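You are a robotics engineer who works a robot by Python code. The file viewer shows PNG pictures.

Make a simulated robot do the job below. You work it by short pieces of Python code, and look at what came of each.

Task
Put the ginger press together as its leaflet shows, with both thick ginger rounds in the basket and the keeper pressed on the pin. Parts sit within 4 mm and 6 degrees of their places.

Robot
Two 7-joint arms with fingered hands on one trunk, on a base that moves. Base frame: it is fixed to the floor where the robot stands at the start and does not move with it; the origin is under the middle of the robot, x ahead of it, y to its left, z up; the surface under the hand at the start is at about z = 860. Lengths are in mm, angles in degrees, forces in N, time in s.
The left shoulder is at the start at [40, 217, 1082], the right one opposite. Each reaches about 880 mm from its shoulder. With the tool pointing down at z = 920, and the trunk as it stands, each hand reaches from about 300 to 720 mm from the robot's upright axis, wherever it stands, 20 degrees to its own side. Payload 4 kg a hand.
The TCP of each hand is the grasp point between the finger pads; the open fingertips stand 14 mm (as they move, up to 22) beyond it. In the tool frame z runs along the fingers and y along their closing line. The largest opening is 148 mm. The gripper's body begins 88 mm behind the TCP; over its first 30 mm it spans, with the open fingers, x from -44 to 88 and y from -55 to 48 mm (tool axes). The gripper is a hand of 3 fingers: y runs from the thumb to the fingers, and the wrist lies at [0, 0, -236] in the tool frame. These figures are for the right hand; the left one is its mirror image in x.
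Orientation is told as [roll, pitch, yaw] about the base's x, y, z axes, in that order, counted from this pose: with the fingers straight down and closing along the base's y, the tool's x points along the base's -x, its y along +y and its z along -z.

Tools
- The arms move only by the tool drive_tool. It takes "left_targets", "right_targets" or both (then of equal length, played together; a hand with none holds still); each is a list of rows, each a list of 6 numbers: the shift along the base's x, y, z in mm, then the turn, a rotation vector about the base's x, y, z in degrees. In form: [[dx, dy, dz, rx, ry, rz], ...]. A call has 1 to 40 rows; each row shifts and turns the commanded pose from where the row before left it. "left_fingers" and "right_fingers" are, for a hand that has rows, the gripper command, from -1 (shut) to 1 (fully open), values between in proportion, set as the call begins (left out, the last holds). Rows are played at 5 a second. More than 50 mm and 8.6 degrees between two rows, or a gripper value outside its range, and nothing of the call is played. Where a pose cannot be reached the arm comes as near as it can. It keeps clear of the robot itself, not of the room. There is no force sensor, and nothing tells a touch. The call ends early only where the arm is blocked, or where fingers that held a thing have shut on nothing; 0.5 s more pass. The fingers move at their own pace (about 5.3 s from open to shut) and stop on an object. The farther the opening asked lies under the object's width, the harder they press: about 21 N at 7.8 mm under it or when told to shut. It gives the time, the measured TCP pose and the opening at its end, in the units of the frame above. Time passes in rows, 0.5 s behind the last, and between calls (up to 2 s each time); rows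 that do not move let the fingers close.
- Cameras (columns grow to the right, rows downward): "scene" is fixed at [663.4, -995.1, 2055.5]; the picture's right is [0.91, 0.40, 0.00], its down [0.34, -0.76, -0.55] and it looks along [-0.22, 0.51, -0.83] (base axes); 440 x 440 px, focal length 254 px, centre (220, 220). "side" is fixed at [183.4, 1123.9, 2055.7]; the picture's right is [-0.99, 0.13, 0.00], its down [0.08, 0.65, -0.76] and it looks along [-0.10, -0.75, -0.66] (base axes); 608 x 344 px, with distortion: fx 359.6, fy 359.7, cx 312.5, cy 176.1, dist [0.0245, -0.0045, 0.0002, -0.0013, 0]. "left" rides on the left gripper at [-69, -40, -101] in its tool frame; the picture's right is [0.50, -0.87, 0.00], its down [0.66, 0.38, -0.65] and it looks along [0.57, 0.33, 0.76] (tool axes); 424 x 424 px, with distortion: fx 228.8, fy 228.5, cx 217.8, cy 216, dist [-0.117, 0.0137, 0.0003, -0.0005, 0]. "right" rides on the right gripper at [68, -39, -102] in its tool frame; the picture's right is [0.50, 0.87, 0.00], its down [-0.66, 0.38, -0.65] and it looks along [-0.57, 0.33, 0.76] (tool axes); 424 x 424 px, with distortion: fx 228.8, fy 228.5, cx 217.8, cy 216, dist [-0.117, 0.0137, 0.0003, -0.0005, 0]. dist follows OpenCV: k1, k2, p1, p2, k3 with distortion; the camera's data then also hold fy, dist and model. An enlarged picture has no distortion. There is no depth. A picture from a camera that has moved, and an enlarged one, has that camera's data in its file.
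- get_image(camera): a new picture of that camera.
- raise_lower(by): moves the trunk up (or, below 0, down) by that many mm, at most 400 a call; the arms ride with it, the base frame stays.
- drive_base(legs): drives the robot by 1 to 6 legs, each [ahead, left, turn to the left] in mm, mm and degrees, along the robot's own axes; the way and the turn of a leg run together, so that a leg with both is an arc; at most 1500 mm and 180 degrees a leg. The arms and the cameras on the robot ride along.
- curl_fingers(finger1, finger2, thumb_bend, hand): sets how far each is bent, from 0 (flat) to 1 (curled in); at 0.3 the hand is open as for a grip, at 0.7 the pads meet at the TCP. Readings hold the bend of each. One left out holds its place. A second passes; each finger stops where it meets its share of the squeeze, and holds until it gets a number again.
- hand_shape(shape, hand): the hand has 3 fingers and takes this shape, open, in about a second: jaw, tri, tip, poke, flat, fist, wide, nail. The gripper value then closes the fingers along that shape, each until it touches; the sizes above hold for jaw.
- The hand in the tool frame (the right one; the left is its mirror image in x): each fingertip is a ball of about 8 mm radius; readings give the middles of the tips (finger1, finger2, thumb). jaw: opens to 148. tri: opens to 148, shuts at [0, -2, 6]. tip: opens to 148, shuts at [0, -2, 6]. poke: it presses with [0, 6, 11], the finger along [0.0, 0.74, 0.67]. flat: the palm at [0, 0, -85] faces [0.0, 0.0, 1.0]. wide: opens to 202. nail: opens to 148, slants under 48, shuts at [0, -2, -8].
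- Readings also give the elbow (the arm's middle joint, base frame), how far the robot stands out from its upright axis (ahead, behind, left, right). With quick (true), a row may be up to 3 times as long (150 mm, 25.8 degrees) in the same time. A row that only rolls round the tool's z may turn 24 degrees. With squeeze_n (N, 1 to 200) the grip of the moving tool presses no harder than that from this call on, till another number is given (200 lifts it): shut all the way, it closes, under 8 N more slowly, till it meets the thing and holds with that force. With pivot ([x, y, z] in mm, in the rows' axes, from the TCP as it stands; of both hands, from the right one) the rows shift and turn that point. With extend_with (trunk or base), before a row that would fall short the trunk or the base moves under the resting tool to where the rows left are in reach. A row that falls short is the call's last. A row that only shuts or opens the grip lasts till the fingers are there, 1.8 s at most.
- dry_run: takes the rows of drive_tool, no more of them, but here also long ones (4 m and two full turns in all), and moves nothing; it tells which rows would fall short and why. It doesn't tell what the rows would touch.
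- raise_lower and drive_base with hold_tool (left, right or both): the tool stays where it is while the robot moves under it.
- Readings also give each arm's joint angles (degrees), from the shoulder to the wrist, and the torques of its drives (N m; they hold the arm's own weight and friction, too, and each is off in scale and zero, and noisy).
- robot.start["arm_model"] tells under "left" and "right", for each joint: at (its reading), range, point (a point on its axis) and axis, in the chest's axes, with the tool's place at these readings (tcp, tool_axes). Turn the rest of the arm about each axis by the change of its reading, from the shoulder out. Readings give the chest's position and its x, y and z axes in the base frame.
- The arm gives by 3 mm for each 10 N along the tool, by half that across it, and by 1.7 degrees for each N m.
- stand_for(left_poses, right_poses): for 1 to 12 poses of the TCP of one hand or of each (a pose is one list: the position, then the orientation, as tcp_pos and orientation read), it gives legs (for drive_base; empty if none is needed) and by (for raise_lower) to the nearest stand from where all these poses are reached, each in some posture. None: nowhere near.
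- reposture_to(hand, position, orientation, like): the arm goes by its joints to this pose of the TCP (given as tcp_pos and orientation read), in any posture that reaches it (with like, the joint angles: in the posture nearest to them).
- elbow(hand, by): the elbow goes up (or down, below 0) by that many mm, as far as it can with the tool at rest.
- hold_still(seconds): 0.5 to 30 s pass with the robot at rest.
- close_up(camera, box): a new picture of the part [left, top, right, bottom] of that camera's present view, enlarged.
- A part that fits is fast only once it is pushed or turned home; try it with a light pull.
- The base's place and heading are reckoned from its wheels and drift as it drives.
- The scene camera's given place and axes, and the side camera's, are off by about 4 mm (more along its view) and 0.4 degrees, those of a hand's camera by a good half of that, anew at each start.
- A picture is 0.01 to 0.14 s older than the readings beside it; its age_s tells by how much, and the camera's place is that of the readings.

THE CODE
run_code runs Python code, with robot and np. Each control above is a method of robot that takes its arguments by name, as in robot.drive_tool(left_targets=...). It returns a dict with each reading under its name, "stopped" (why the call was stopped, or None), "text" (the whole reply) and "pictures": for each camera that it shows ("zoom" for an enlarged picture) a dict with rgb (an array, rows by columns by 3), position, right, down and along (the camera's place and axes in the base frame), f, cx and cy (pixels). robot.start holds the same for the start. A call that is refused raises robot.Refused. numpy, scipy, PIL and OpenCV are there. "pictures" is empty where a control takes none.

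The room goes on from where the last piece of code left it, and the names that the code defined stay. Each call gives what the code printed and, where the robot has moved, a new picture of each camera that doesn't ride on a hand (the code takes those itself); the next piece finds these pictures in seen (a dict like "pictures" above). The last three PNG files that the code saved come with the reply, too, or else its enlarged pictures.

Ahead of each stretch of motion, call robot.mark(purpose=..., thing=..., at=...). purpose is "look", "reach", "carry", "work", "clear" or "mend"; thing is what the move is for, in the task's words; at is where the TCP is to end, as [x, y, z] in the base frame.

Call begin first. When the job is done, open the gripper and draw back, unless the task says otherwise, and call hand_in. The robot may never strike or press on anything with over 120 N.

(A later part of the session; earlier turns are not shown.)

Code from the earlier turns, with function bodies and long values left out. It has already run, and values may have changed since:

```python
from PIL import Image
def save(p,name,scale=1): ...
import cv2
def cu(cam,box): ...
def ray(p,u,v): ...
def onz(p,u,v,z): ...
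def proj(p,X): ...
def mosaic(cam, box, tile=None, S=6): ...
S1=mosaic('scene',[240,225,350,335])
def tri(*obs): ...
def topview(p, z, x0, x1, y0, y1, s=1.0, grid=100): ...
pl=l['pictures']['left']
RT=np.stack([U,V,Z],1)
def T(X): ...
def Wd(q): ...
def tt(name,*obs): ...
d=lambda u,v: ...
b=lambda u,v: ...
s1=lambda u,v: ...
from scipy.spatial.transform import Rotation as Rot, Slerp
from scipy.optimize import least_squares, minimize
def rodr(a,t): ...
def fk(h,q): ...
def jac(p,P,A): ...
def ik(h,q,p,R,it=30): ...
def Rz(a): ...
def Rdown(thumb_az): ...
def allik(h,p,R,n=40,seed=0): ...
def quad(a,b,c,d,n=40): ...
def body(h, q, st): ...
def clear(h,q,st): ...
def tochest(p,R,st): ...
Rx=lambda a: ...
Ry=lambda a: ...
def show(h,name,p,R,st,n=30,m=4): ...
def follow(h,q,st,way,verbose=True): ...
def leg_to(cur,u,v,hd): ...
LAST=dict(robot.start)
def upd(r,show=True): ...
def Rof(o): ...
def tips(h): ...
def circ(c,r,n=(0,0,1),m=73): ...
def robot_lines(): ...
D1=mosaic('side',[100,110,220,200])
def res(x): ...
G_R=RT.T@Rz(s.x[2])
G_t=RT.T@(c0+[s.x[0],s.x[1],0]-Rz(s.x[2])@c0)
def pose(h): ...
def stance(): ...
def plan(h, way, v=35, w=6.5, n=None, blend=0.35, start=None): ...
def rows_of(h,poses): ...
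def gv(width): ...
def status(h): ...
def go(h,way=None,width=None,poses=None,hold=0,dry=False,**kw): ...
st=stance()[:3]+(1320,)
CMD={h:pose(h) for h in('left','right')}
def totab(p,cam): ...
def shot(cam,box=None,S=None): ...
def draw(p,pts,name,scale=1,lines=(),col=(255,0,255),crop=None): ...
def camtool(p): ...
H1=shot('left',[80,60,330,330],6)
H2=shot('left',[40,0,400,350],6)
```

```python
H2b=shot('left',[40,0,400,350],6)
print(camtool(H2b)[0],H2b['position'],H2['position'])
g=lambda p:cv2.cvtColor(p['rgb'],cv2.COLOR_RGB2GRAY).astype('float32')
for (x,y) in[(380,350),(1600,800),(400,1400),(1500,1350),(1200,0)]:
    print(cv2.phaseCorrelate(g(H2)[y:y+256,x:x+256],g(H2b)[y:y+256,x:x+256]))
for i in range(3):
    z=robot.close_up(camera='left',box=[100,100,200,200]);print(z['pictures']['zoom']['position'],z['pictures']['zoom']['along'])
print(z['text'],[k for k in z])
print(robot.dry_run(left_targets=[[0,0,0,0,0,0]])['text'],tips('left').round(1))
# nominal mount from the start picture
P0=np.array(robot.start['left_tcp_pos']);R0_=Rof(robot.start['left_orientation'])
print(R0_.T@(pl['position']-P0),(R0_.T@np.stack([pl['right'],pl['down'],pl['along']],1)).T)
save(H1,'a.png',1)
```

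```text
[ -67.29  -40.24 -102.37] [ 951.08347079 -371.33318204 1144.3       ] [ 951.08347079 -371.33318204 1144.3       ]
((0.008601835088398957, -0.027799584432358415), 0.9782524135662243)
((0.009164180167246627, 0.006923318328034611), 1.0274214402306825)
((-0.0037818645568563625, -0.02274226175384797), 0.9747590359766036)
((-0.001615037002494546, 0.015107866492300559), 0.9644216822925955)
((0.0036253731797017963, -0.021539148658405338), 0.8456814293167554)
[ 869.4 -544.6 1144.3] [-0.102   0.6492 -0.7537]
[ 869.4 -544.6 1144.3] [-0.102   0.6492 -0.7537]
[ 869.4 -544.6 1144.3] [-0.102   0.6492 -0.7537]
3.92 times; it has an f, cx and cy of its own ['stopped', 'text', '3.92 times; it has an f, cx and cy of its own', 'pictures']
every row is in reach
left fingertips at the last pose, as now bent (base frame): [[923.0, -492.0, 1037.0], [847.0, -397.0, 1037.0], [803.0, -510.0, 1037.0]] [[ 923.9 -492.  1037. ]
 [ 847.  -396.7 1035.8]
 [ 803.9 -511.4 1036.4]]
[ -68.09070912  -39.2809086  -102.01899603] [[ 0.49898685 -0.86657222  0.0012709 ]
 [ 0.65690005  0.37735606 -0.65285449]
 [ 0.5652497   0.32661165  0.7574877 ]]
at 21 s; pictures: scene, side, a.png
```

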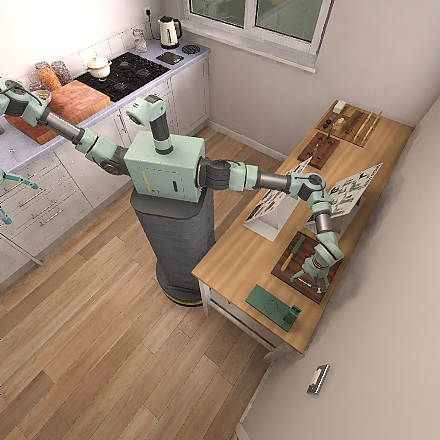

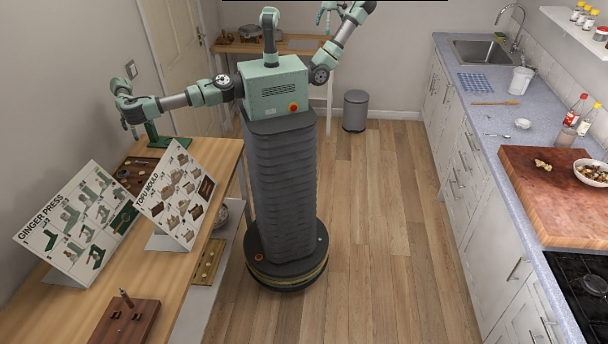

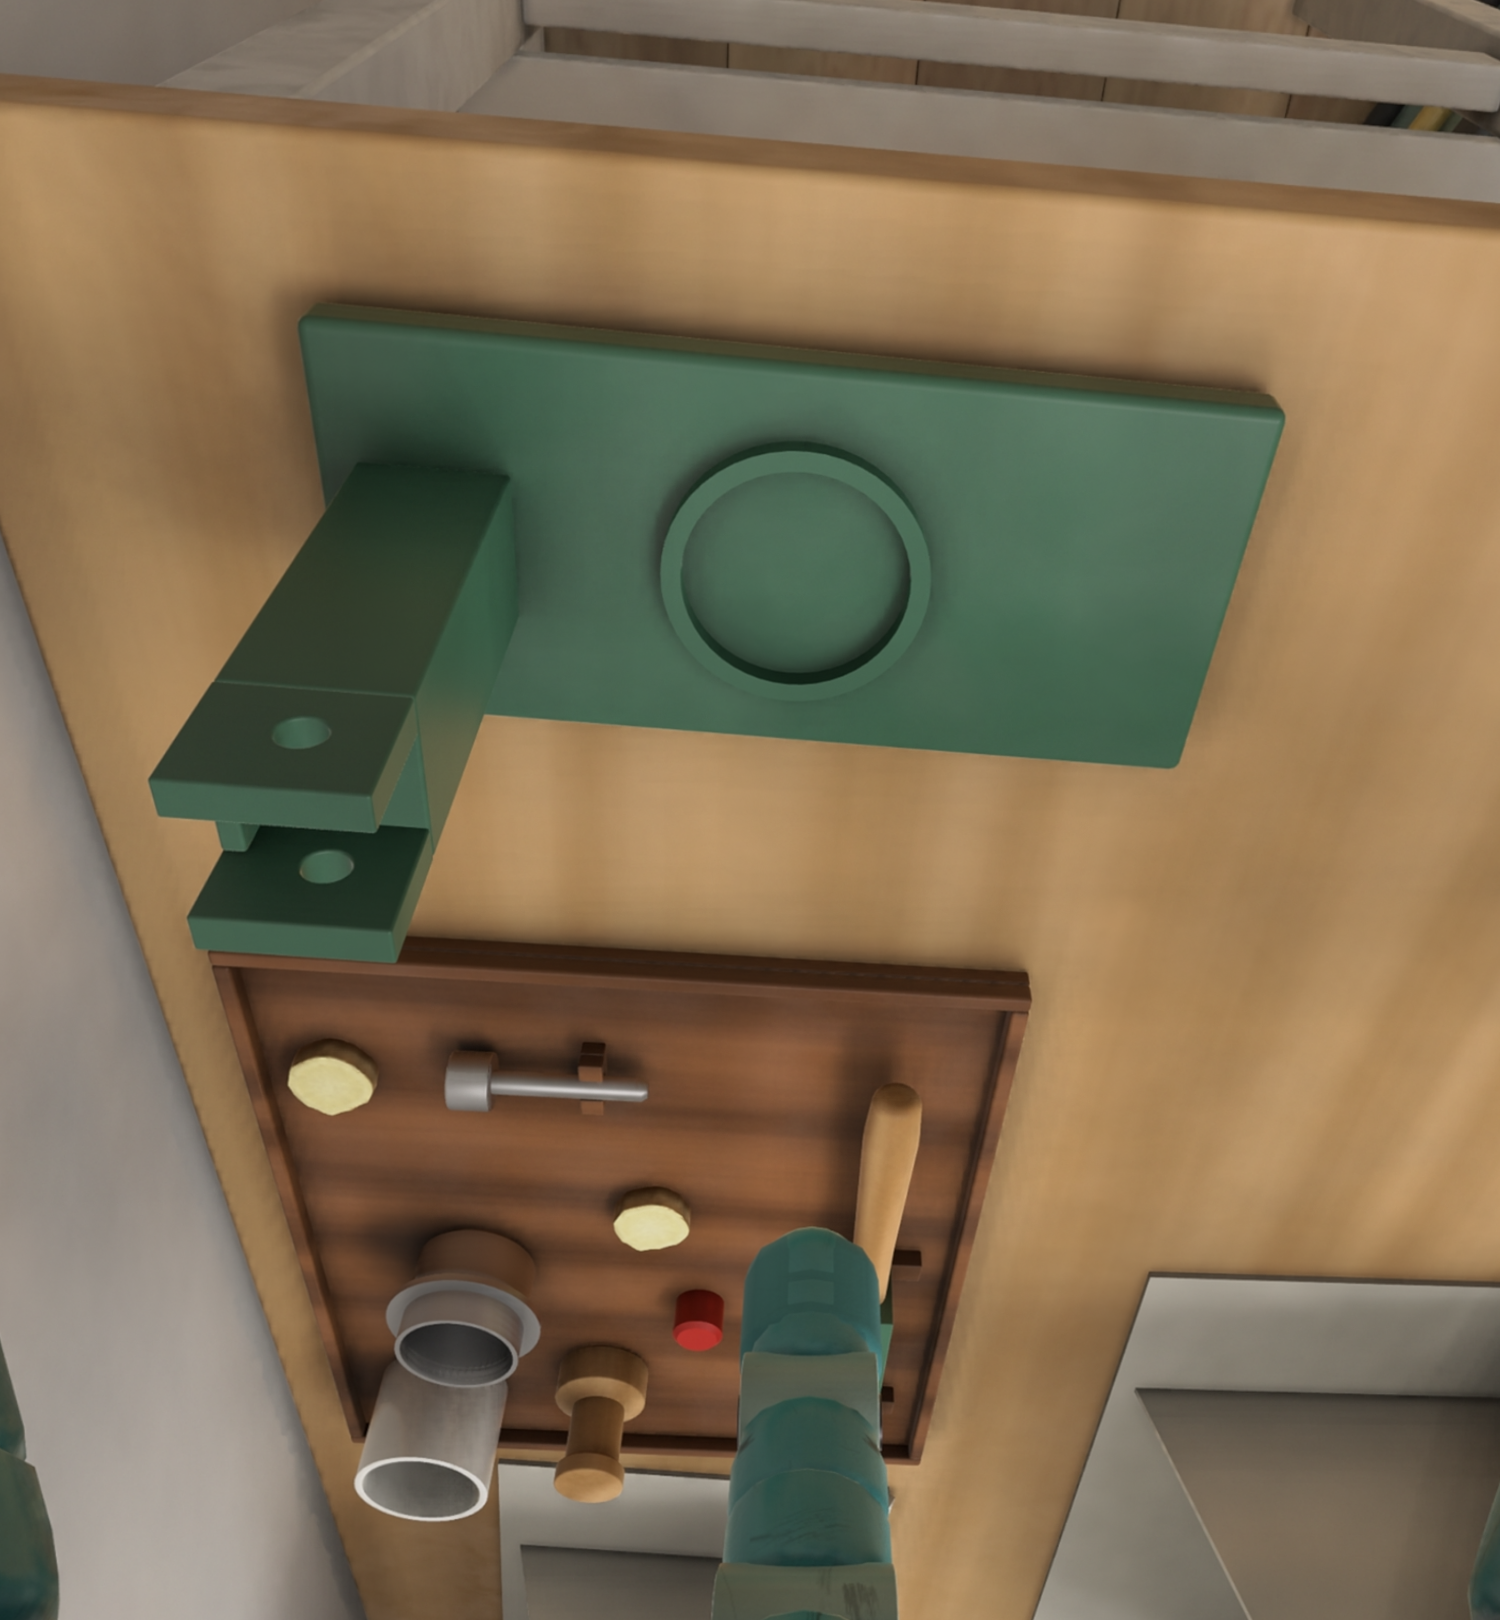

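```python
from scipy.ndimage import map_coordinates, gaussian_filter
VW={'H1':H1,'H2':H2b,'S':totab(S1,'scene'),'D':totab(D1,'side')}
MC=np.array([-68.1,-39.6,-102.0]);MR=Rot.from_matrix(np.array([[.5,-.866,0],[.6555,.3785,-.6538],[.5662,.3269,.7567]]).T).as_matrix()
PAR={};PRI={}
def addp(n,v,sig=None):
    PAR[n]=np.atleast_1d(np.array(v,float))
    if sig is not None: PRI[n]=(PAR[n].copy(),np.broadcast_to(np.array(sig,float),PAR[n].shape).copy())
addp('mount',np.zeros(6),[2,2,2,.25,.25,.25]);addp('scene',np.zeros(6),[15,15,8,.6,.6,1.5]);addp('side',np.zeros(6),[20,20,8,.6,.6,1.5])
def addview(n,p):
    VW[n]=p
    if p['cam']=='left':
        Rc=Rot.from_matrix(np.stack([p['right'],p['down'],p['along']],1)).as_matrix();Rt=Rot.from_matrix([Rc@MR.T,p['tcp'][1]]).mean().as_matrix()
        p['tcp2']=((p['position']-Rt@MC+p['tcp'][0])/2,Rt);addp('v_'+n,np.zeros(6),[.5,.5,.5,.12,.12,.12])
for n in list(VW):addview(n,VW[n])
rv=lambda x:Rot.from_rotvec(np.radians(x)).as_matrix()
def vtcp(n,P=None):
    P=P or PAR;p=VW[n];d=P['v_'+n];return p['tcp2'][0]+d[:3],rv(d[3:])@p['tcp2'][1]
def cam(n,P=None):
    P=P or PAR;p=VW[n]
    if p['cam']=='left':
        t,R=vtcp(n,P);m=P['mount'];pos=t+R@(MC+m[:3]);Rc=R@rv(m[3:])@MR
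    else:
        d=P[p['cam'] if p['cam']!='right' else 'v_'+n];pos=p['position']+d[:3];Rc=rv(d[3:])@np.stack([p['right'],p['down'],p['along']],1)
    return dict(position=pos,right=Rc[:,0],down=Rc[:,1],along=Rc[:,2],f=p['f'],cx=p['cx'],cy=p['cy'],rgb=p['rgb'])
SC={'H1':1,'H2':.6,'S':2,'D':2}
PT={'cupc':dict(H1=(421,1489),H2=(299,938),S=(1150,346)),'basc':dict(H1=(456,1353),H2=(381,798),S=(1006,488),D=(283,742)),
'pluc':dict(H1=(588,1484),H2=(461,956),S=(977,281),D=(303,848)),'keec':dict(H1=(698,1337),H2=(584,839),S=(807,359),D=(493,840)),
'g1':dict(H1=(651,1226),H2=(585,720),S=(781,498),D=(516,753)),'g2':dict(H1=(331,1084),H2=(333,472),S=(953,785),D=(349,635)),
'pintip':dict(H1=(648,1093),H2=(649,557),S=(698,643),D=(593,635)),'fLb':dict(H1=(196,949),S=(742,1022),D=(532,153)),'fLf':dict(H1=(397,962),S=(648,957),D=(613,156)),
'fRf':dict(H1=(372,795),S=(595,1046),D=(644,112)),'fRb':dict(H1=(149,779),S=(691,1114),D=(566,108)),'ringc':dict(H1=(796,580),S=(378,973)),'tofu':dict(H1=(1150,1276),H2=(948,859))}
POBS=[]
for k,o in PT.items():
    X,e=tri(*[(cam(n),u/SC[n],v/SC[n]) for n,(u,v) in o.items()]);addp('p_'+k,X)
    for n,(u,v) in o.items(): POBS.append((n,(lambda P,k=k:P['p_'+k]),np.array([u,v])/SC[n],1.5))
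EOBS={}
def solve(free=None,views=None,verbose=True,keys=None,points=True):
    free=[k for k in PAR if free is None or k in free];ix=np.cumsum([0]+[len(PAR[k]) for k in free])
    po=[o for o in POBS if points and (views is None or o[0] in views)]
    eo=[(k,o) for k,o in EOBS.items() if (views is None or k[0] in views) and (keys is None or any(k[1].startswith(s) for s in keys))]
    vs={o[0] for o in po}|{k[0] for k,o in eo}
    def un(x):
        P=dict(PAR);P.update({k:x[ix[i]:ix[i+1]] for i,k in enumerate(free)});return P
    def f(x):
        P=un(x);C={n:cam(n,P) for n in vs};r=[(P[k]-PRI[k][0])/PRI[k][1] for k in free if k in PRI]
        r+=[(proj(C[n],fn(P))-uv)/s for n,fn,uv,s in po]
        for (n,name),(fn,t,uv,nr,s) in eo:
            e=((proj(C[n],fn(P,t))-uv)*nr).sum(1);r.append(np.sign(e)*np.sqrt(np.log1p(e*e))/s)
        return np.concatenate(r)
    s=least_squares(f,np.concatenate([PAR[k] for k in free]),x_scale='jac',max_nfev=30);PAR.update(un(s.x))
    sd=np.sqrt(np.abs(np.diag(np.linalg.pinv(s.jac.T@s.jac))))
    if verbose:
        print('cost',round(2*s.cost,1),len(s.fun))
        for i,k in enumerate(free):
            if verbose is True or any(k.startswith(v) for v in verbose): print(k,PAR[k].round(2),'+-',sd[ix[i]:ix[i+1]].round(2))
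np.set_printoptions(suppress=True,linewidth=200)
solve()
```

```text
cost 12.1 116
mount [-0.01  0.19 -0.07 -0.08  0.14  0.03] +- [1.93 1.88 1.97 0.21 0.2  0.19]
scene [-5.17 -2.92  0.29 -0.02 -0.15 -0.  ] +- [6.56 5.15 6.43 0.28 0.35 0.22]
side [-4.01 -2.71 -1.39 -0.16  0.31 -0.11] +- [12.9  13.65  7.42  0.28  0.33  0.28]
v_H1 [ 0.01  0.    0.06  0.03 -0.04 -0.01] +- [0.48 0.49 0.48 0.1  0.1  0.1 ]
v_H2 [-0.01  0.   -0.06 -0.01  0.04  0.  ] +- [0.48 0.49 0.47 0.11 0.11 0.1 ]
p_cupc [994.34 -40.43 913.29] +- [2.58 3.72 3.4 ]
p_basc [ 972.84 -131.03  905.65] +- [2.41 2.59 2.89]
p_pluc [924.09 -57.4  917.22] +- [2.42 2.83 2.9 ]
p_keec [ 883.86 -109.57  879.22] +- [2.37 2.58 2.93]
p_g1 [ 902.86 -170.27  872.52] +- [2.33 2.39 2.89]
p_g2 [1011.47 -240.21  872.57] +- [2.46 2.31 2.91]
p_pintip [ 903.42 -248.22  875.4 ] +- [2.26 2.17 2.75]
p_fLb [ 971.16 -423.19 1005.9 ] +- [2.34 2.36 2.67]
p_fLf [ 935.06 -423.32 1006.19] +- [2.21 2.37 2.69]
p_fRf [ 934.85 -460.02 1005.61] +- [2.25 2.32 2.84]
p_fRb [ 970.94 -460.17 1005.56] +- [2.4  2.32 2.79]
p_ringc [ 865.84 -436.92  869.93] +- [2.24 4.93 9.71]
p_tofu [ 701.61 -137.39  858.82] +- [2.38 2.77 3.14]
at 21 s; pictures: none, as the robot has not moved
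```

```python
def odom(p): return [round(float(x),1) for x in G_R.T@(np.array(p,float)-G_t)]
def mark(purpose,thing,p): robot.mark(purpose=purpose,thing=thing,at=odom(p))
CMD['left']=(CMD['left'][0]+[0,2.3,2.8],CMD['left'][1])
mark('reach','cup',(994,-40,900))
go('left',[((985,-70,985),Rdown(-130)),((994,-41,950),Rdown(-130))],width=78)
addview('H3',shot('left',[60,0,400,330],6));save(VW['H3'],'a.png',0.6)
save(mosaic('side',[80,70,240,220],S=5),'b.png')
```

```text
!! None {"left joints allow a turn about the tool's z of": [20.0, -340.0]}
left t 24.1 tcp [993.8 -41.2 950.6] off [-0.2 -0.2  0.6] [-0.02  0.28 -0.18] w 77.7 tips [[-40.2, 23.1, 5.9], [39.7, 23.3, 6.0], [-0.6, -47.5, 6.2]] 
   q [118.6, 108.0, -129.5, 46.7, -114.5, 89.9, -151.1] elbow [ 723.  -42. 1254.] tau [-1.01, -6.68, 3.34, 0.03, 0.2, -0.06, 0.02] chest [163.8, -357.2, 1315.8] base [158.9, -355.5, -75.1]
at 24 s; pictures: scene, side, a.png, b.png
```

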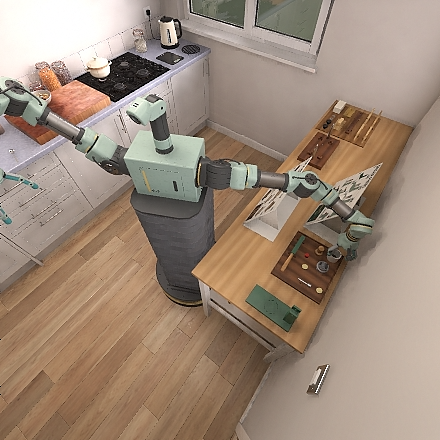

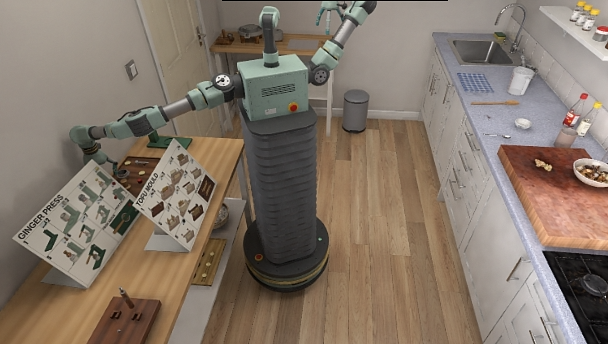

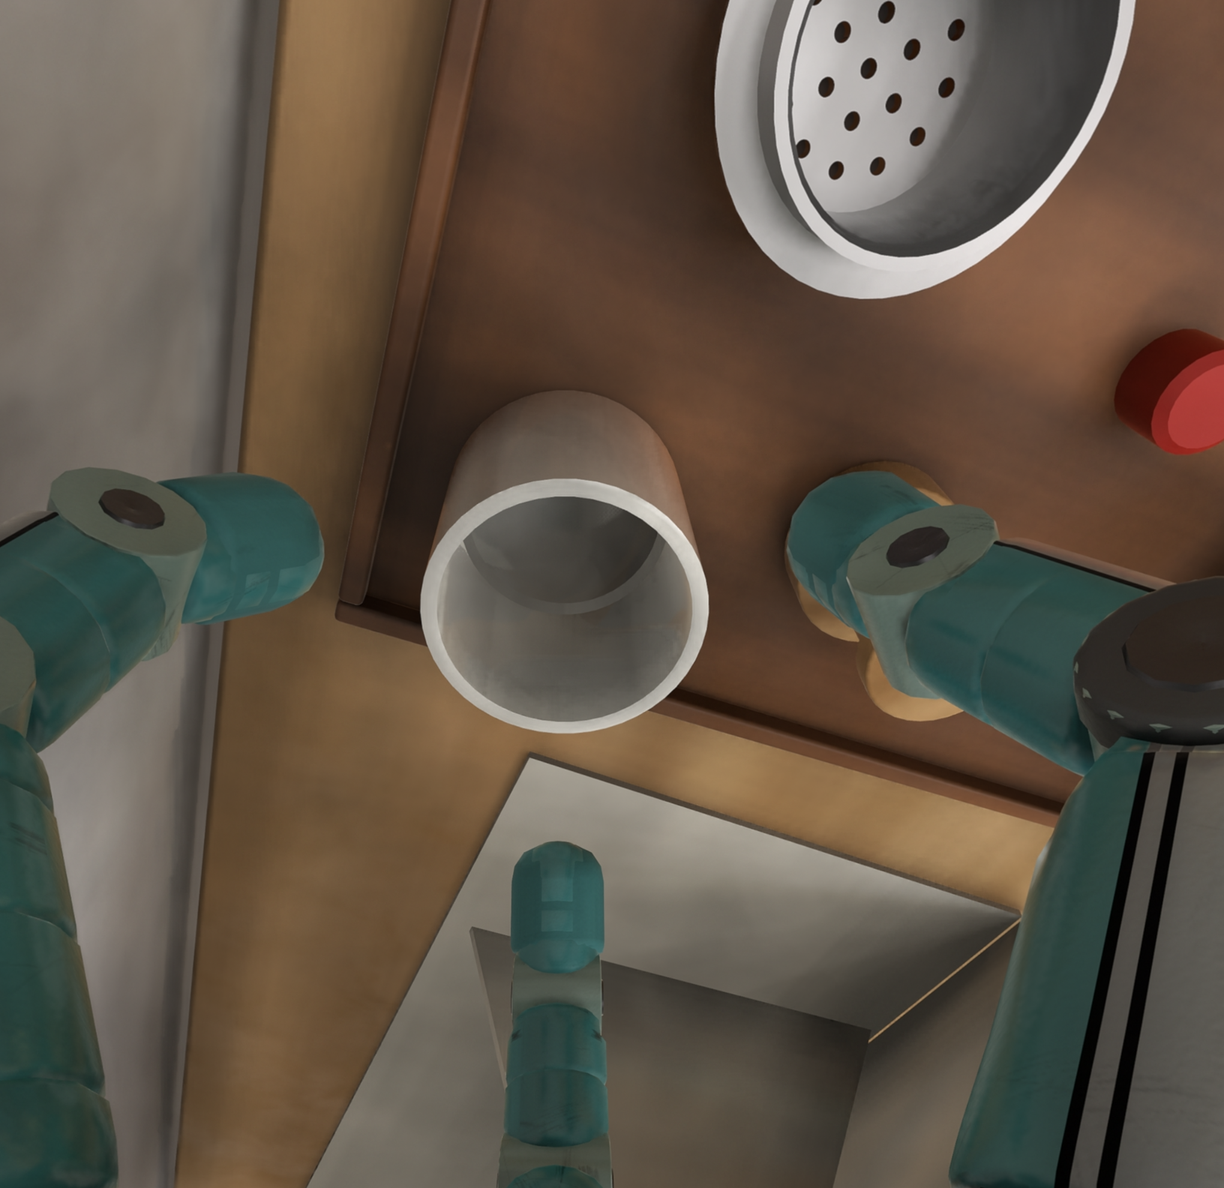

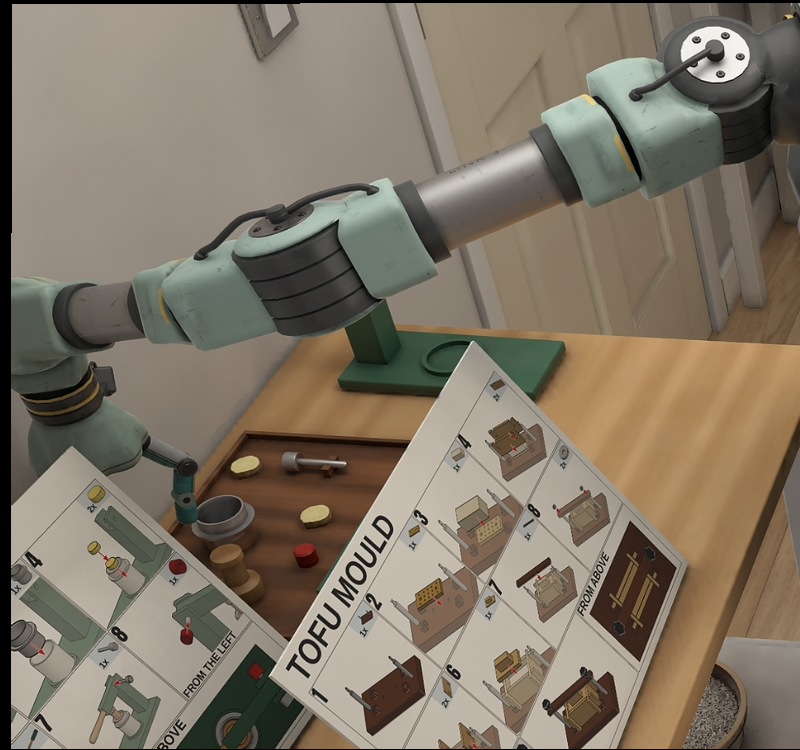

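```python
_GI={}
def smooth(n):
    k=(n,id(VW[n]['rgb']))
    if k not in _GI:_GI[k]=[gaussian_filter(VW[n]['rgb'][...,c].astype('float32'),1.0) for c in range(3)]
    return _GI[k]
def detect(n,name,fn,t,k=6,pol=0,thr=1.2,sig=None):
    c=cam(n);t=np.array(t,float);uv=proj(c,fn(PAR,t));tg=proj(c,fn(PAR,t+1e-3))-uv;tg/=np.linalg.norm(tg,axis=1)[:,None]+1e-12
    nr=np.stack([tg[:,1],-tg[:,0]],1);s=np.arange(-k-1,k+1.01,.25)
    Q=uv[:,None]+nr[:,None]*s[None,:,None]-.5;H,W=c['rgb'].shape[:2]
    I=np.stack([map_coordinates(g,[Q[...,1],Q[...,0]],order=1,mode='nearest') for g in smooth(n)],-1)
    G=(I[:,8:]-I[:,:-8])/2;s=s[4:-4]
    M=np.linalg.norm(G,axis=-1)/np.sqrt(3) if pol==0 else pol*G.mean(-1)
    pk=np.zeros_like(M,bool);pk[:,1:-1]=(M[:,1:-1]>=M[:,2:])&(M[:,1:-1]>=M[:,:-2])
    Mw=np.where(pk,M*np.exp(-.5*(s/(k*.6))**2),0);j=Mw.argmax(1);i=np.arange(len(t));jj=np.clip(j,1,len(s)-2)
    a,b,c_=M[i,jj-1],M[i,jj],M[i,jj+1];off=s[jj]+.25*np.clip(.5*(a-c_)/(a-2*b+c_-1e-9),-1,1)
    ok=(Mw[i,j]>0)&(M[i,j]>thr)&(uv[:,0]>k+3)&(uv[:,1]>k+3)&(uv[:,0]<W-k-3)&(uv[:,1]<H-k-3)
    if ok.sum(): EOBS[(n,name)]=(fn,t[ok],(uv+nr*off[:,None])[ok],nr[ok],sig or max(.5,.25*np.sqrt(ok.sum())))
    else: EOBS.pop((n,name),None)
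def hc(obj,ri,zi,dims=None):
    # horizontal circle: centre P[obj][:3] (top), radius P[dims][ri], depth under the top P[dims][zi]; optional tilt P[obj][3:5]
    dims=dims or obj.split('@')[0]+'_d'
    def fn(P,t):
        o=P[obj];d=P[dims];a=np.radians(t);X=np.stack([d[ri]*np.cos(a),d[ri]*np.sin(a),np.full(len(t),-d[zi] if zi is not None else 0.)],1)
        return o[:3]+(X@rv([o[3],o[4],0]).T if len(o)>3 else X)
    return fn
def az(n,obj):
    d=cam(n)['position']-PAR[obj][:3];return np.degrees(np.arctan2(d[1],d[0]))
def arc(n,obj,a=-180,b=180,st=6): return az(n,obj)+np.arange(a,b,st)
def overlay(n,name,X,rad,scale=2,keys=None,extra=()):
    c=cam(n);uv=proj(c,X);m=rad*c['f']/((X-c['position'])@c['along']);crop=[uv[0]-m,uv[1]-m,uv[0]+m,uv[1]+m]
    l,t=max(0,int(crop[0])),max(0,int(crop[1]));c=dict(c,rgb=c['rgb'][t:int(crop[3]),l:int(crop[2])],cx=c['cx']-l,cy=c['cy']-t)
    if scale>20: scale=scale/(2*m)
    im=draw(c,[],None,scale,extra,(0,255,255))
    for (vn,nm),(fn,tt_,e,nr,s) in EOBS.items():
        if vn!=n or (keys is not None and not any(nm.startswith(k) for k in keys)):continue
        for a in proj(c,fn(PAR,tt_))*scale-.5: cv2.circle(im,(int(a[0]*16),int(a[1]*16)),18,(255,0,255),-1,cv2.LINE_AA,4)
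    if name: Image.fromarray(im).save(name)
    return im
def sheet(ims,name,cols=3):
    h=max(i.shape[0] for i in ims);w=max(i.shape[1] for i in ims);cols=min(cols,len(ims));rows=-(-len(ims)//cols);o=np.zeros((h*rows,w*cols,3),'uint8')
    for k,i in enumerate(ims): o[k//cols*h:k//cols*h+i.shape[0],k%cols*w:k%cols*w+i.shape[1]]=i
    Image.fromarray(o).save(name)
POBS.append(('H3',(lambda P:P['p_cupc']),np.array([565,614])/.6,3))
addp('cup',PAR['p_cupc']);addp('cup_d',[26.5,23.2,50])
addp('bas',PAR['p_basc']);addp('bas_d',[22.5,20.5,28.5,14,42])
addp('plu',PAR['p_pluc']);addp('plu_d',[14,19,54,38])
addp('kee',PAR['p_keec']);addp('kee_d',[10,16,1])
addp('ring',[866,-438.5,874]);addp('ring_d',[28,32.5,4])
def detall(k):
    for n in('H1','H2','H3','S'):
        detect(n,'cup_o',hc('cup',0,None),arc(n,'cup'),k,pol=1);detect(n,'cup_i',hc('cup',1,None),arc(n,'cup'),k,pol=-1)
        detect(n,'bas_i',hc('bas',1,None),arc(n,'bas'),k,pol=-1);detect(n,'bas_f',hc('bas',2,3),arc(n,'bas',-90,90) if n!='H3' else arc(n,'bas'),k,pol=1)
        detect(n,'bas_o',hc('bas',0,None),arc(n,'bas',130,230) if n!='H3' else arc(n,'bas'),k,pol=1)
    for n in('H3','S'): detect(n,'cup_b',hc('cup',0,2),arc(n,'cup',-60,60),k)
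    for n in('H1','H2'):
        detect(n,'bas_b',hc('bas',0,4),arc(n,'bas',-60,60),k);detect(n,'plu_t',hc('plu',0,None),arc(n,'plu',100,260),k);detect(n,'plu_b',hc('plu',1,2),arc(n,'plu',-70,70),k)
        detect(n,'kee_t',hc('kee',0,2),arc(n,'kee',95,265),k);detect(n,'kee_b',hc('kee',0,1),arc(n,'kee',-80,80),k)
    for n in('H1','S'):
        detect(n,'ring_i',hc('ring',0,None),arc(n,'ring'),k,pol=-1);detect(n,'ring_o',hc('ring',1,None),arc(n,'ring',-100,100),k,pol=1)
    detect('H1','ring_b',hc('ring',0,2),arc('H1','ring',130,230),k,pol=1)
for k in(12,8,4):
    detall(k);solve(verbose=(k==4) and ['m','s','v','cup','bas','plu','kee','ring','p_f','p_t'])
sheet([overlay(n,None,PAR[o]-[0,0,15],55,500) for n,o in[('H3','cup'),('H2','cup'),('H2','bas'),('H1','ring'),('S','ring'),('H2','plu')]],'a.png')
```

```text
cost 71.9 1513
mount [ 0.26 -0.29  0.09 -0.15  0.27  0.1 ] +- [1.82 1.82 1.94 0.09 0.1  0.11]
scene [-9.34 -4.29  3.32 -0.   -0.35  0.04] +- [4.7  3.78 3.92 0.19 0.22 0.1 ]
side [-0.07 -4.97 -1.67 -0.11  0.29 -0.21] +- [12.14 10.73  7.38  0.25  0.32  0.24]
v_H1 [-0.03  0.14 -0.02  0.04 -0.   -0.01] +- [0.46 0.46 0.44 0.08 0.09 0.08]
v_H2 [ 0.19 -0.18  0.26 -0.    0.05 -0.01] +- [0.38 0.36 0.39 0.08 0.09 0.08]
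p_fLb [ 970.52 -423.05 1006.39] +- [1.99 2.15 2.36]
p_fLf [ 934.46 -423.2  1006.77] +- [1.92 2.16 2.39]
p_fRf [ 934.18 -459.87 1006.16] +- [1.95 2.14 2.53]
p_fRb [ 970.24 -459.99 1005.98] +- [2.04 2.13 2.48]
p_tofu [ 701.76 -137.05  860.43] +- [1.94 2.23 2.48]
v_H3 [-0.15  0.05 -0.25  0.04 -0.04 -0.01] +- [0.46 0.47 0.42 0.09 0.09 0.08]
cup [993.85 -39.77 915.05] +- [1.87 1.91 2.05]
cup_d [27.   23.92 48.01] +- [0.07 0.07 0.32]
bas [ 972.16 -130.72  907.58] +- [1.84 1.86 2.03]
bas_d [22.81 20.93 29.01 13.05 40.06] +- [0.05 0.05 0.06 0.1  0.14]
plu [924.09 -56.26 918.77] +- [1.82 1.96 2.08]
plu_d [    13.61     19.26     54.21 978286.66] +- [0.25 0.31 0.41 0.  ]
kee [   883.71   -109.21 -13496.3 ] +- [  1.79   1.86 514.66]
kee_d [     9.78 -14361.66 -14377.24] +- [  0.12 514.64 514.64]
ring [ 865.4  -440.47  881.31] +- [1.84 2.04 2.81]
ring_d [28.21 33.09  6.  ] +- [0.18 0.21 0.24]
at 24 s; pictures: a.png
```

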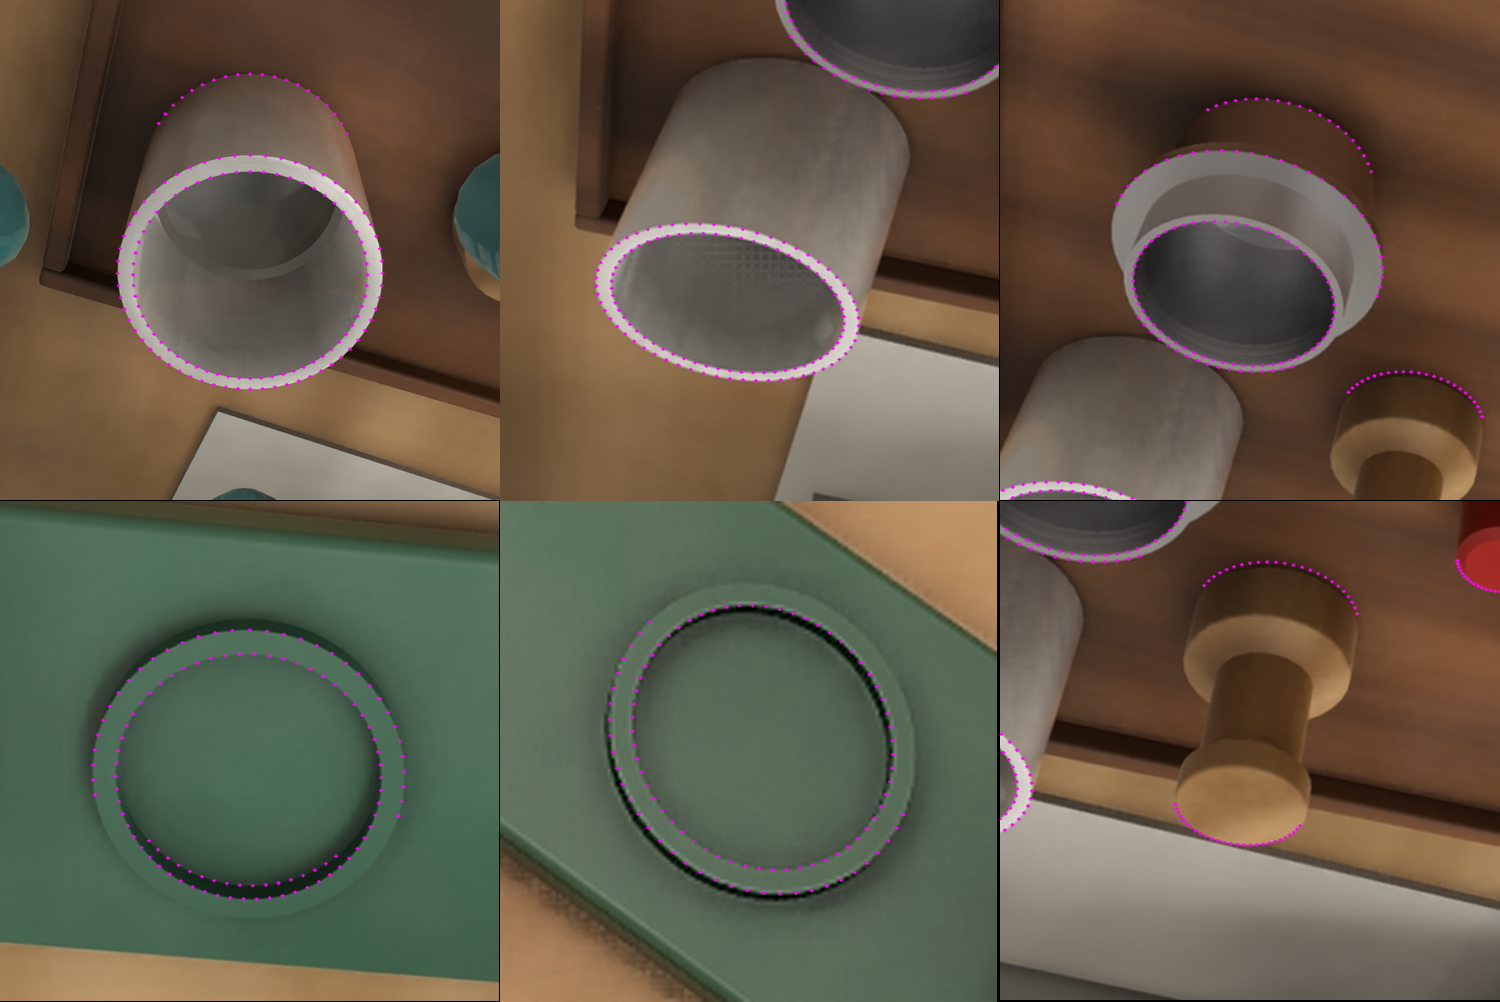

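```python
addp('kee',[883.7,-109.2,882]);addp('kee_d',[9.8,16,1],[2,3,.05]);addp('plu_d',[13.6,19.3,54,38],[2,2,5,5])
go('left',[((993.9,-39.9,906.5),Rdown(-130))],width=68,v=25)
go('left',width=0,hold=1)
addview('H4',shot('left',[100,60,340,330],6));save(VW['H4'],'a.png',0.6)
```

```text
!! None {"left joints allow a turn about the tool's z of": [20.0, -340.0]}
left t 25.3 tcp [994.  -38.1 907.8] off [0.1 1.8 1.3] [ 0.21  0.09 -0.18] w 67.9 tips [[-36.4, 21.5, 5.9], [35.7, 20.9, 6.9], [0.1, -42.1, 5.9]] 
   q [134.8, 108.7, -145.5, 39.8, -114.1, 85.9, -153.3] elbow [ 725.  -62. 1230.] tau [-0.55, -10.29, 2.95, -0.28, 0.21, -0.07, -0.03] chest [164.9, -356.4, 1316.8] base [158.9, -355.5, -75.1]
!! None {"left joints allow a turn about the tool's z of": [20.0, -340.0]}
left t 26.9 tcp [994.3 -38.2 907.6] off [0.4 1.7 1.1] [ 0.21  0.09 -0.18] w 48.5 tips [[-24.9, 15.2, 5.6], [27.8, 15.9, 6.0], [0.1, -32.3, 4.3]] 
   q [134.9, 108.7, -145.6, 39.8, -114.2, 85.8, -153.3] elbow [ 725.  -62. 1230.] tau [-2.23, -10.12, 3.19, -0.06, 0.18, 0.1, 0.09] chest [165.1, -356.4, 1316.8] base [158.9, -355.5, -75.1]
at 27 s; pictures: scene, side, a.png
```

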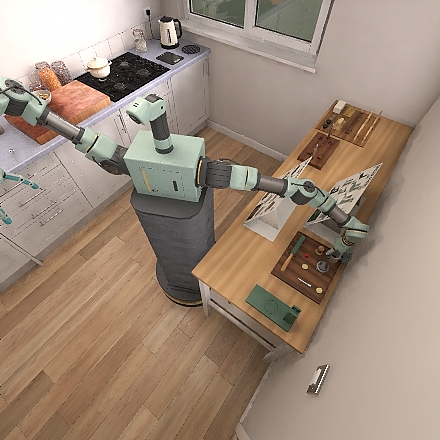

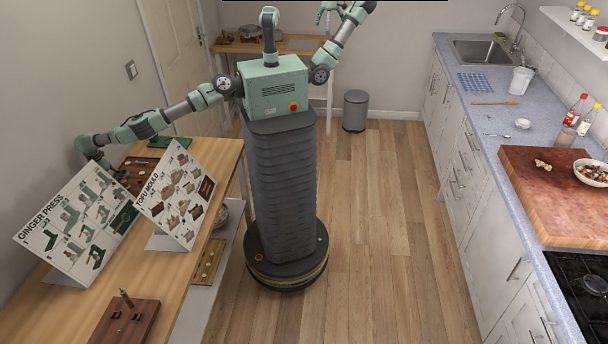

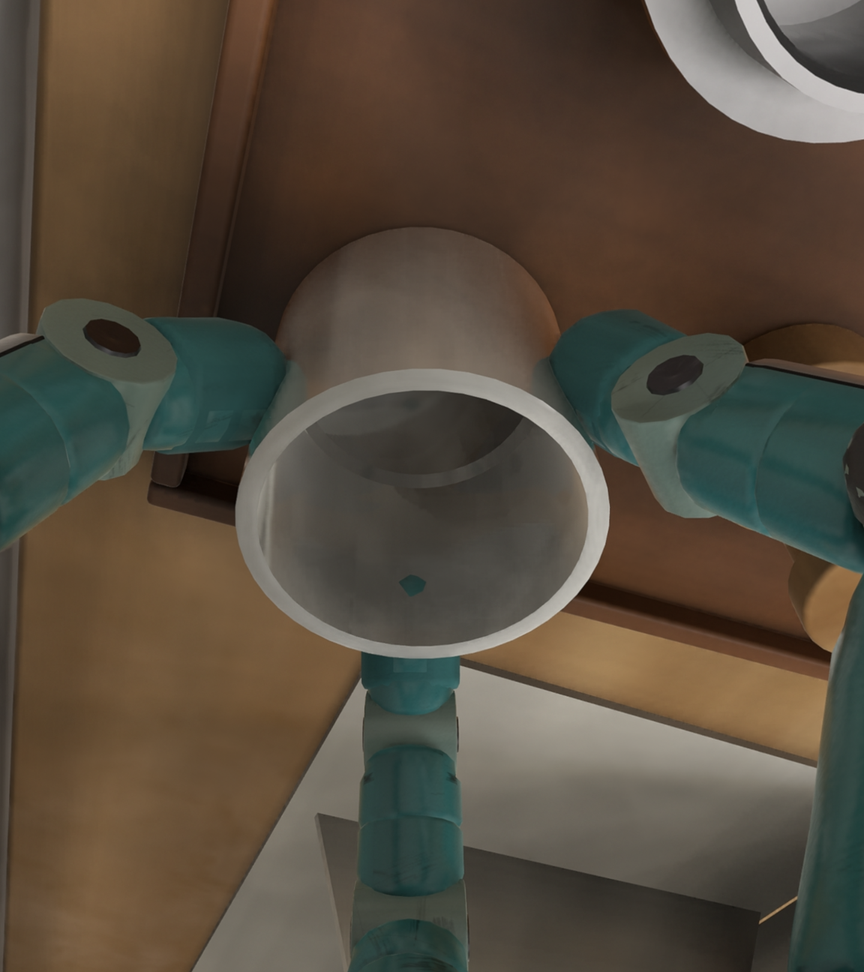

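```python
_go=go
def go(*a,**k):
    import io,contextlib
    b=io.StringIO()
    with contextlib.redirect_stdout(b): r=_go(*a,**k)
    print('\n'.join(l for l in b.getvalue().splitlines() if not(l.startswith('!! None') and l.count(':')==1 and 'allow a turn' in l)));return r
def sim(way,h='left'): return follow(h,LAST[h+'_joint angles'],stance(),[(str(i),)+tuple(w) for i,w in enumerate(way)])
RR=Rdown(-172)
way=[((994,-42,968),Rdown(-130)),((865,-300,972),Rdown(-160)),((865.4,-440.5,966),RR),((865.4,-440.5,931),RR)]
sim(way)
mark('carry','cup',(865.4,-440.5,915))
go('left',way)
addview('H5',shot('left',[40,20,360,340],6));save(VW['H5'],'a.png',0.6)
```

```text
0          [ 114  109 -123   50 -117   93 -150] elbow [ 721.  -33. 1263.] 20 wall tofu 84 err 0.0
1          [ 113  103 -128  105 -126   91 -118] elbow [ 742.  -59. 1277.] 31 wall tofu 103 err 0.0
2          [ 109   76 -137   96 -108   73 -111] elbow [ 798. -203. 1332.] 112 tofu tofu 164 err 0.0
3          [ 103   74 -137   93 -106   65 -109] elbow [ 801. -218. 1322.] 131 table tofu 162 err 0.0
left t 31.0 tcp [ 864.2 -440.6  933.5] off [-1.2 -0.1  2.5] [-0.07 -0.21  0.02] w 48.9 tips [[-24.9, 15.2, 5.6], [27.8, 15.9, 6.0], [-0.1, -32.3, 6.0]] 
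   q [94.6, 77.4, -124.2, 94.5, -111.1, 70.6, -109.8] elbow [ 794. -202. 1313.] tau [12.9, -1.0, 4.57, 0.05, 0.24, -0.03, 0.0] chest [164.5, -357.8, 1317.8] base [158.9, -355.5, -75.1]
at 31 s; pictures: scene, side, a.png
```

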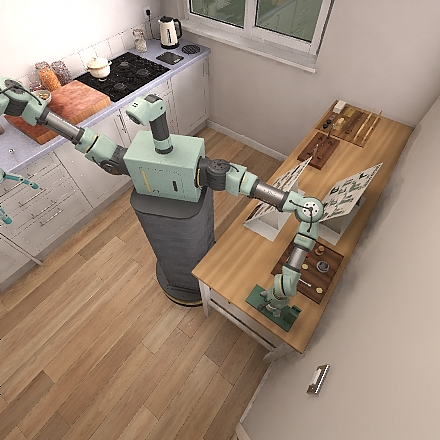

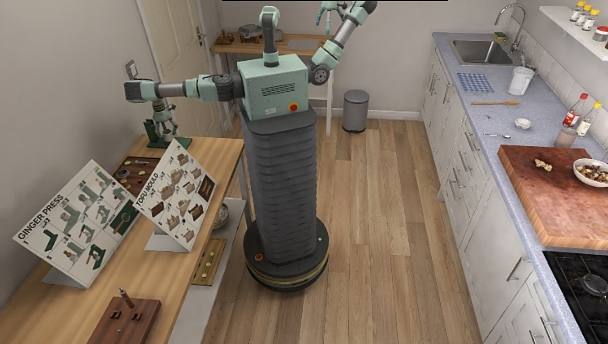

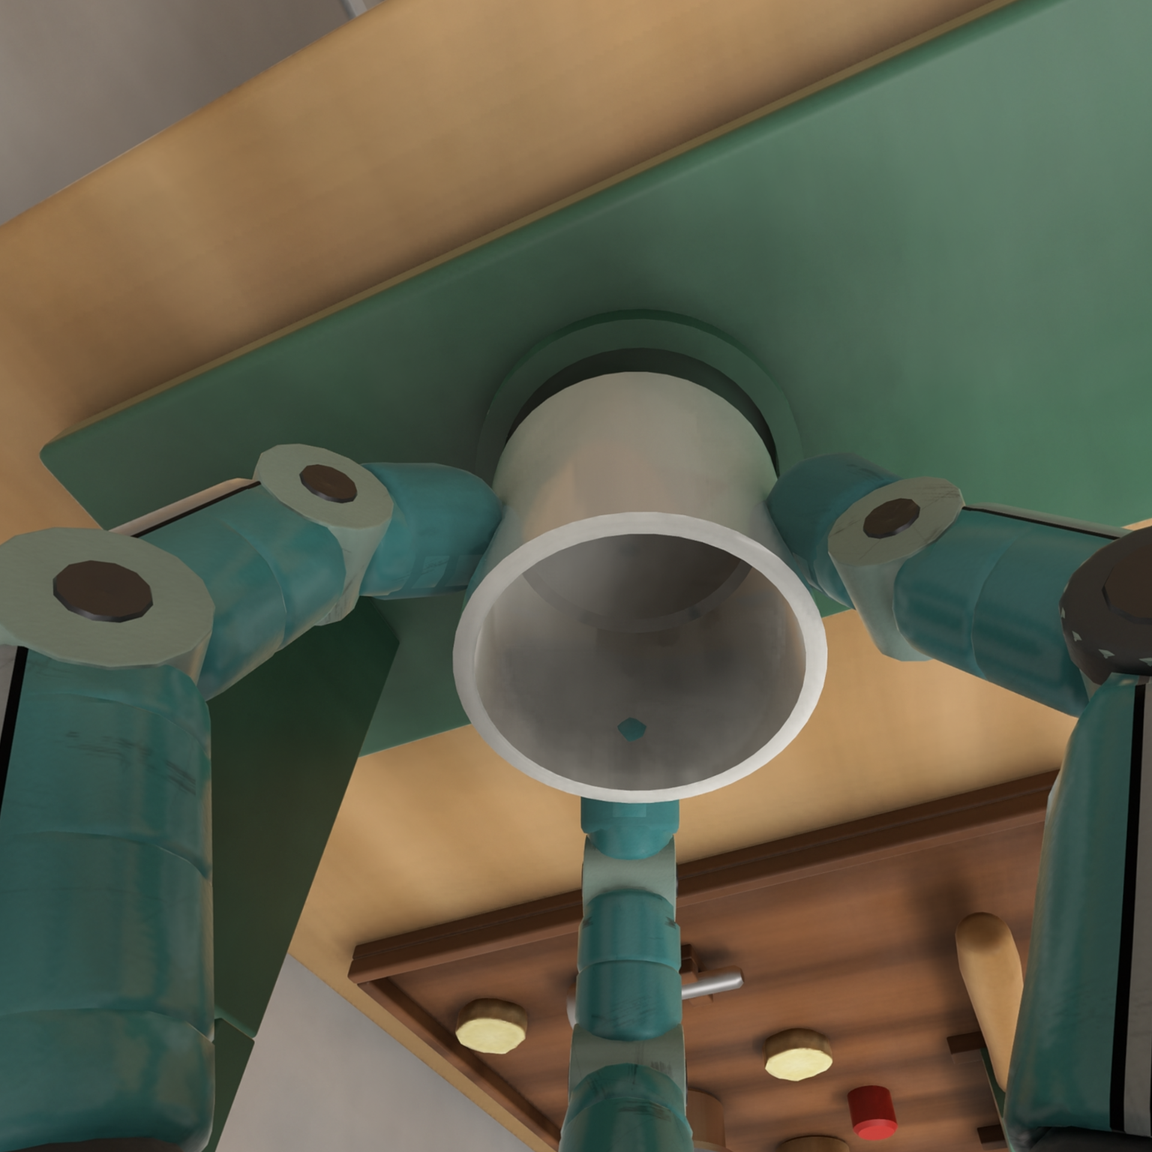

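```python
for k,uv in[('g1',(798,1060)),('g2',(491,1033)),('keec',(875,1128))]: POBS.append(('H5',(lambda P,k=k:P['p_'+k]),np.array(uv)/.6,2))
addp('cup@5',np.r_[vtcp('H5')[0]+[-1,-1,7.5],0,0],[9,9,9,3,3]);addp('cup@4',np.r_[PAR['cup'],0,0],[9,9,9,3,3])
for k in(16,8,4):
    for n,o in(('H5','cup@5'),('H4','cup@4')):
        detect(n,'cup_o',hc(o,0,None),arc(n,o),k,pol=1);detect(n,'cup_i',hc(o,1,None),arc(n,o),k,pol=-1);detect(n,'cup_b',hc(o,0,2),arc(n,o,-60,60),k)
    detect('H4','bas_f',hc('bas',2,3),arc('H4','bas'),k,pol=1)
    n='H5';detect(n,'ring_i',hc('ring',0,None),arc(n,'ring',-60,70,3),k,pol=-1,thr=.6);detect(n,'ring_o',hc('ring',1,None),arc(n,'ring',-70,50,3),k,pol=1,thr=.6)
    solve(verbose=(k==4) and ['m','v','cup','ring','kee','p_f'])
sheet([overlay('H5',None,PAR['cup@5'][:3]-[0,0,25],55,900)],'a.png')
def bottom(o,h): return PAR[o][:3]+rv([*PAR[o][3:5],0])@[0,0,-h]
print(bottom('cup@5',48),PAR['ring'],vtcp('H5')[0])
```

```text
cost 96.5 1919
mount [ 2.29 -0.26  0.25 -0.17  0.36  0.12] +- [1.03 1.07 1.86 0.08 0.08 0.1 ]
v_H1 [-0.37 -0.19 -0.17 -0.02  0.02 -0.01] +- [0.42 0.4  0.43 0.07 0.08 0.07]
v_H2 [ 0.33 -0.04  0.13 -0.04  0.03 -0.01] +- [0.37 0.35 0.38 0.08 0.08 0.07]
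p_fLb [ 969.08 -421.31 1005.85] +- [1.23 1.53 2.25]
p_fLf [ 932.98 -421.42 1006.25] +- [1.13 1.54 2.28]
p_fRf [ 932.69 -458.14 1005.62] +- [1.17 1.5  2.41]
p_fRb [ 968.79 -458.29 1005.42] +- [1.29 1.48 2.36]
v_H3 [ 0.13  0.55 -0.37  0.01 -0.08 -0.02] +- [0.36 0.34 0.38 0.08 0.09 0.07]
cup [992.45 -37.63 914.64] +- [1.03 1.12 1.94]
cup_d [27.04 23.97 48.01] +- [0.06 0.06 0.21]
kee [ 882.13 -107.23  881.65] +- [0.95 1.11 1.98]
kee_d [ 9.79 16.59  1.  ] +- [0.12 0.32 0.05]
ring [ 863.67 -438.51  880.42] +- [1.03 1.04 2.14]
ring_d [28.28 33.17  6.01] +- [0.11 0.14 0.23]
v_H4 [-0.4  -0.51 -0.04 -0.   -0.01 -0.02] +- [0.37 0.34 0.46 0.12 0.12 0.12]
v_H5 [ 0.32  0.18  0.44  0.14 -0.04  0.04] +- [0.45 0.45 0.42 0.09 0.11 0.08]
cup@5 [ 862.81 -439.88  942.19   -0.8    -1.06] +- [1.06 1.01 1.92 0.12 0.15]
cup@4 [993.35 -39.7  915.7   -0.16  -1.01] +- [1.06 1.12 1.93 0.15 0.16]
[ 863.70176126 -440.54384174  894.20038747] [ 863.6670038  -438.51472261  880.42460277] [ 864.5690722  -439.88639396  933.37595232]
at 31 s; pictures: a.png
```

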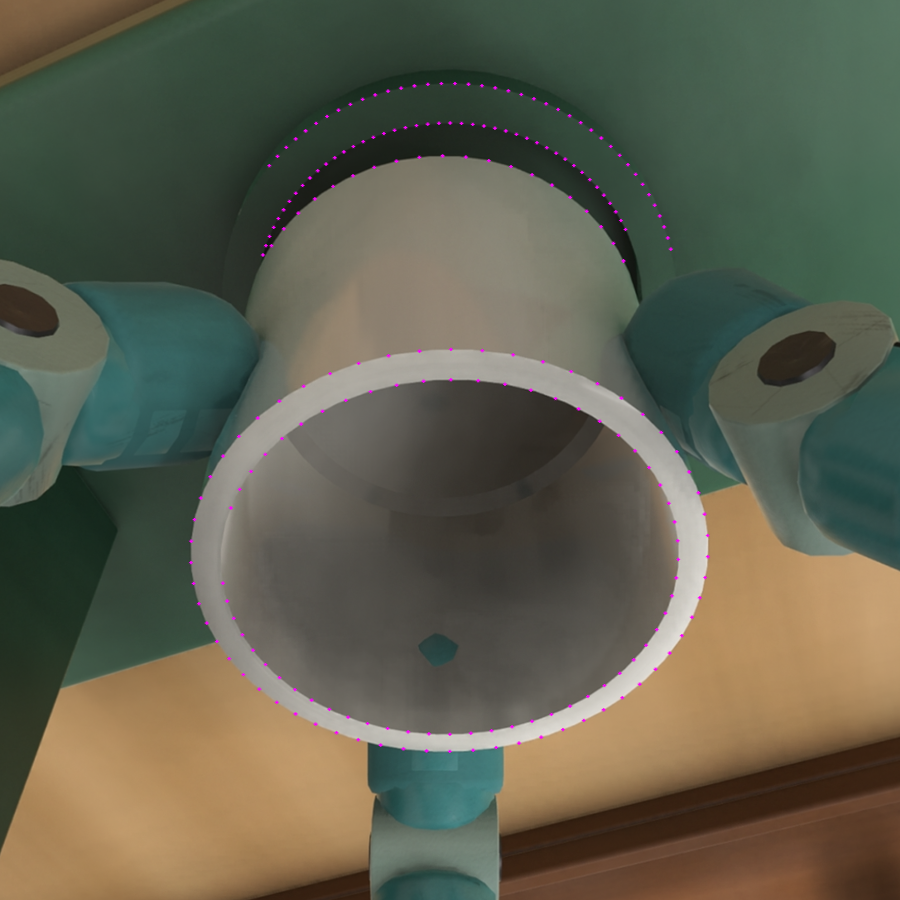

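```python
def rel(h,d,rot=(0,0,0),about=None):
    p,R=CMD[h];Q=rv(rot);d=np.array(d,float)
    if about is not None: a=pose(h)[0]-np.array(about);d=d+Q@a-a
    return (p+d,Q@R)
b0=bottom('cup@5',48)
go('left',[rel('left',[0,1.7,-11.8],(0.8,1.06,0),b0)],v=10)
addview('H6',shot('left',[40,20,360,340],6))
n='H6';o='cup@6';addp(o,np.r_[vtcp(n)[0]+[-1.5,0,8.8],0,0],[9,9,9,3,3])
for k in(16,8,4):
    detect(n,'cup_o',hc(o,0,None),arc(n,o),k,pol=1);detect(n,'cup_i',hc(o,1,None),arc(n,o),k,pol=-1);detect(n,'cup_b',hc(o,0,2),arc(n,o,-60,60),k,pol=1)
    detect(n,'ring_i',hc('ring',0,None),arc(n,'ring',-60,60,3),k,pol=-1,thr=.6);detect(n,'ring_o',hc('ring',1,None),arc(n,'ring',-70,50,3),k,pol=1,thr=.6)
    solve(free=['v_H6',o],views=[n],verbose=(k==4))
sheet([overlay(n,None,PAR[o][:3]-[0,0,25],55,900)],'a.png')
print(bottom(o,48),PAR['ring'],vtcp(n)[0])
save(mosaic('scene',[245,270,318,343]),'b.png',2);save(mosaic('side',[120,110,221,167]),'c.png',2)
```

```text
left t 32.4 tcp [ 864.7 -439.1  920. ] off [-1.5  0.2  0.8] [-0.33 -0.08 -0.47] w 48.9 tips [[-24.9, 15.2, 5.6], [27.8, 15.9, 6.0], [-0.1, -32.3, 6.0]] 
   q [92.3, 76.1, -124.2, 91.9, -108.4, 68.8, -111.9] elbow [ 796. -211. 1304.] tau [13.76, -0.74, 4.98, -0.09, 0.21, -0.05, -0.09] chest [164.3, -358.1, 1317.8] base [158.9, -355.5, -75.1]
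cost 12.7 228
v_H6 [ 1.03 -0.1   0.19 -0.   -0.03  0.  ] +- [0.08 0.12 0.33 0.12 0.12 0.12]
cup@6 [ 864.25 -438.45  928.97   -0.32    0.11] +- [0.1  0.14 0.34 0.13 0.13]
[ 864.16002212 -438.71292914  880.97384071] [ 863.6670038  -438.51472261  880.42460277] [ 865.83339091 -438.3956993   920.12620908]
at 32 s; pictures: scene, side, a.png, b.png, c.png
```

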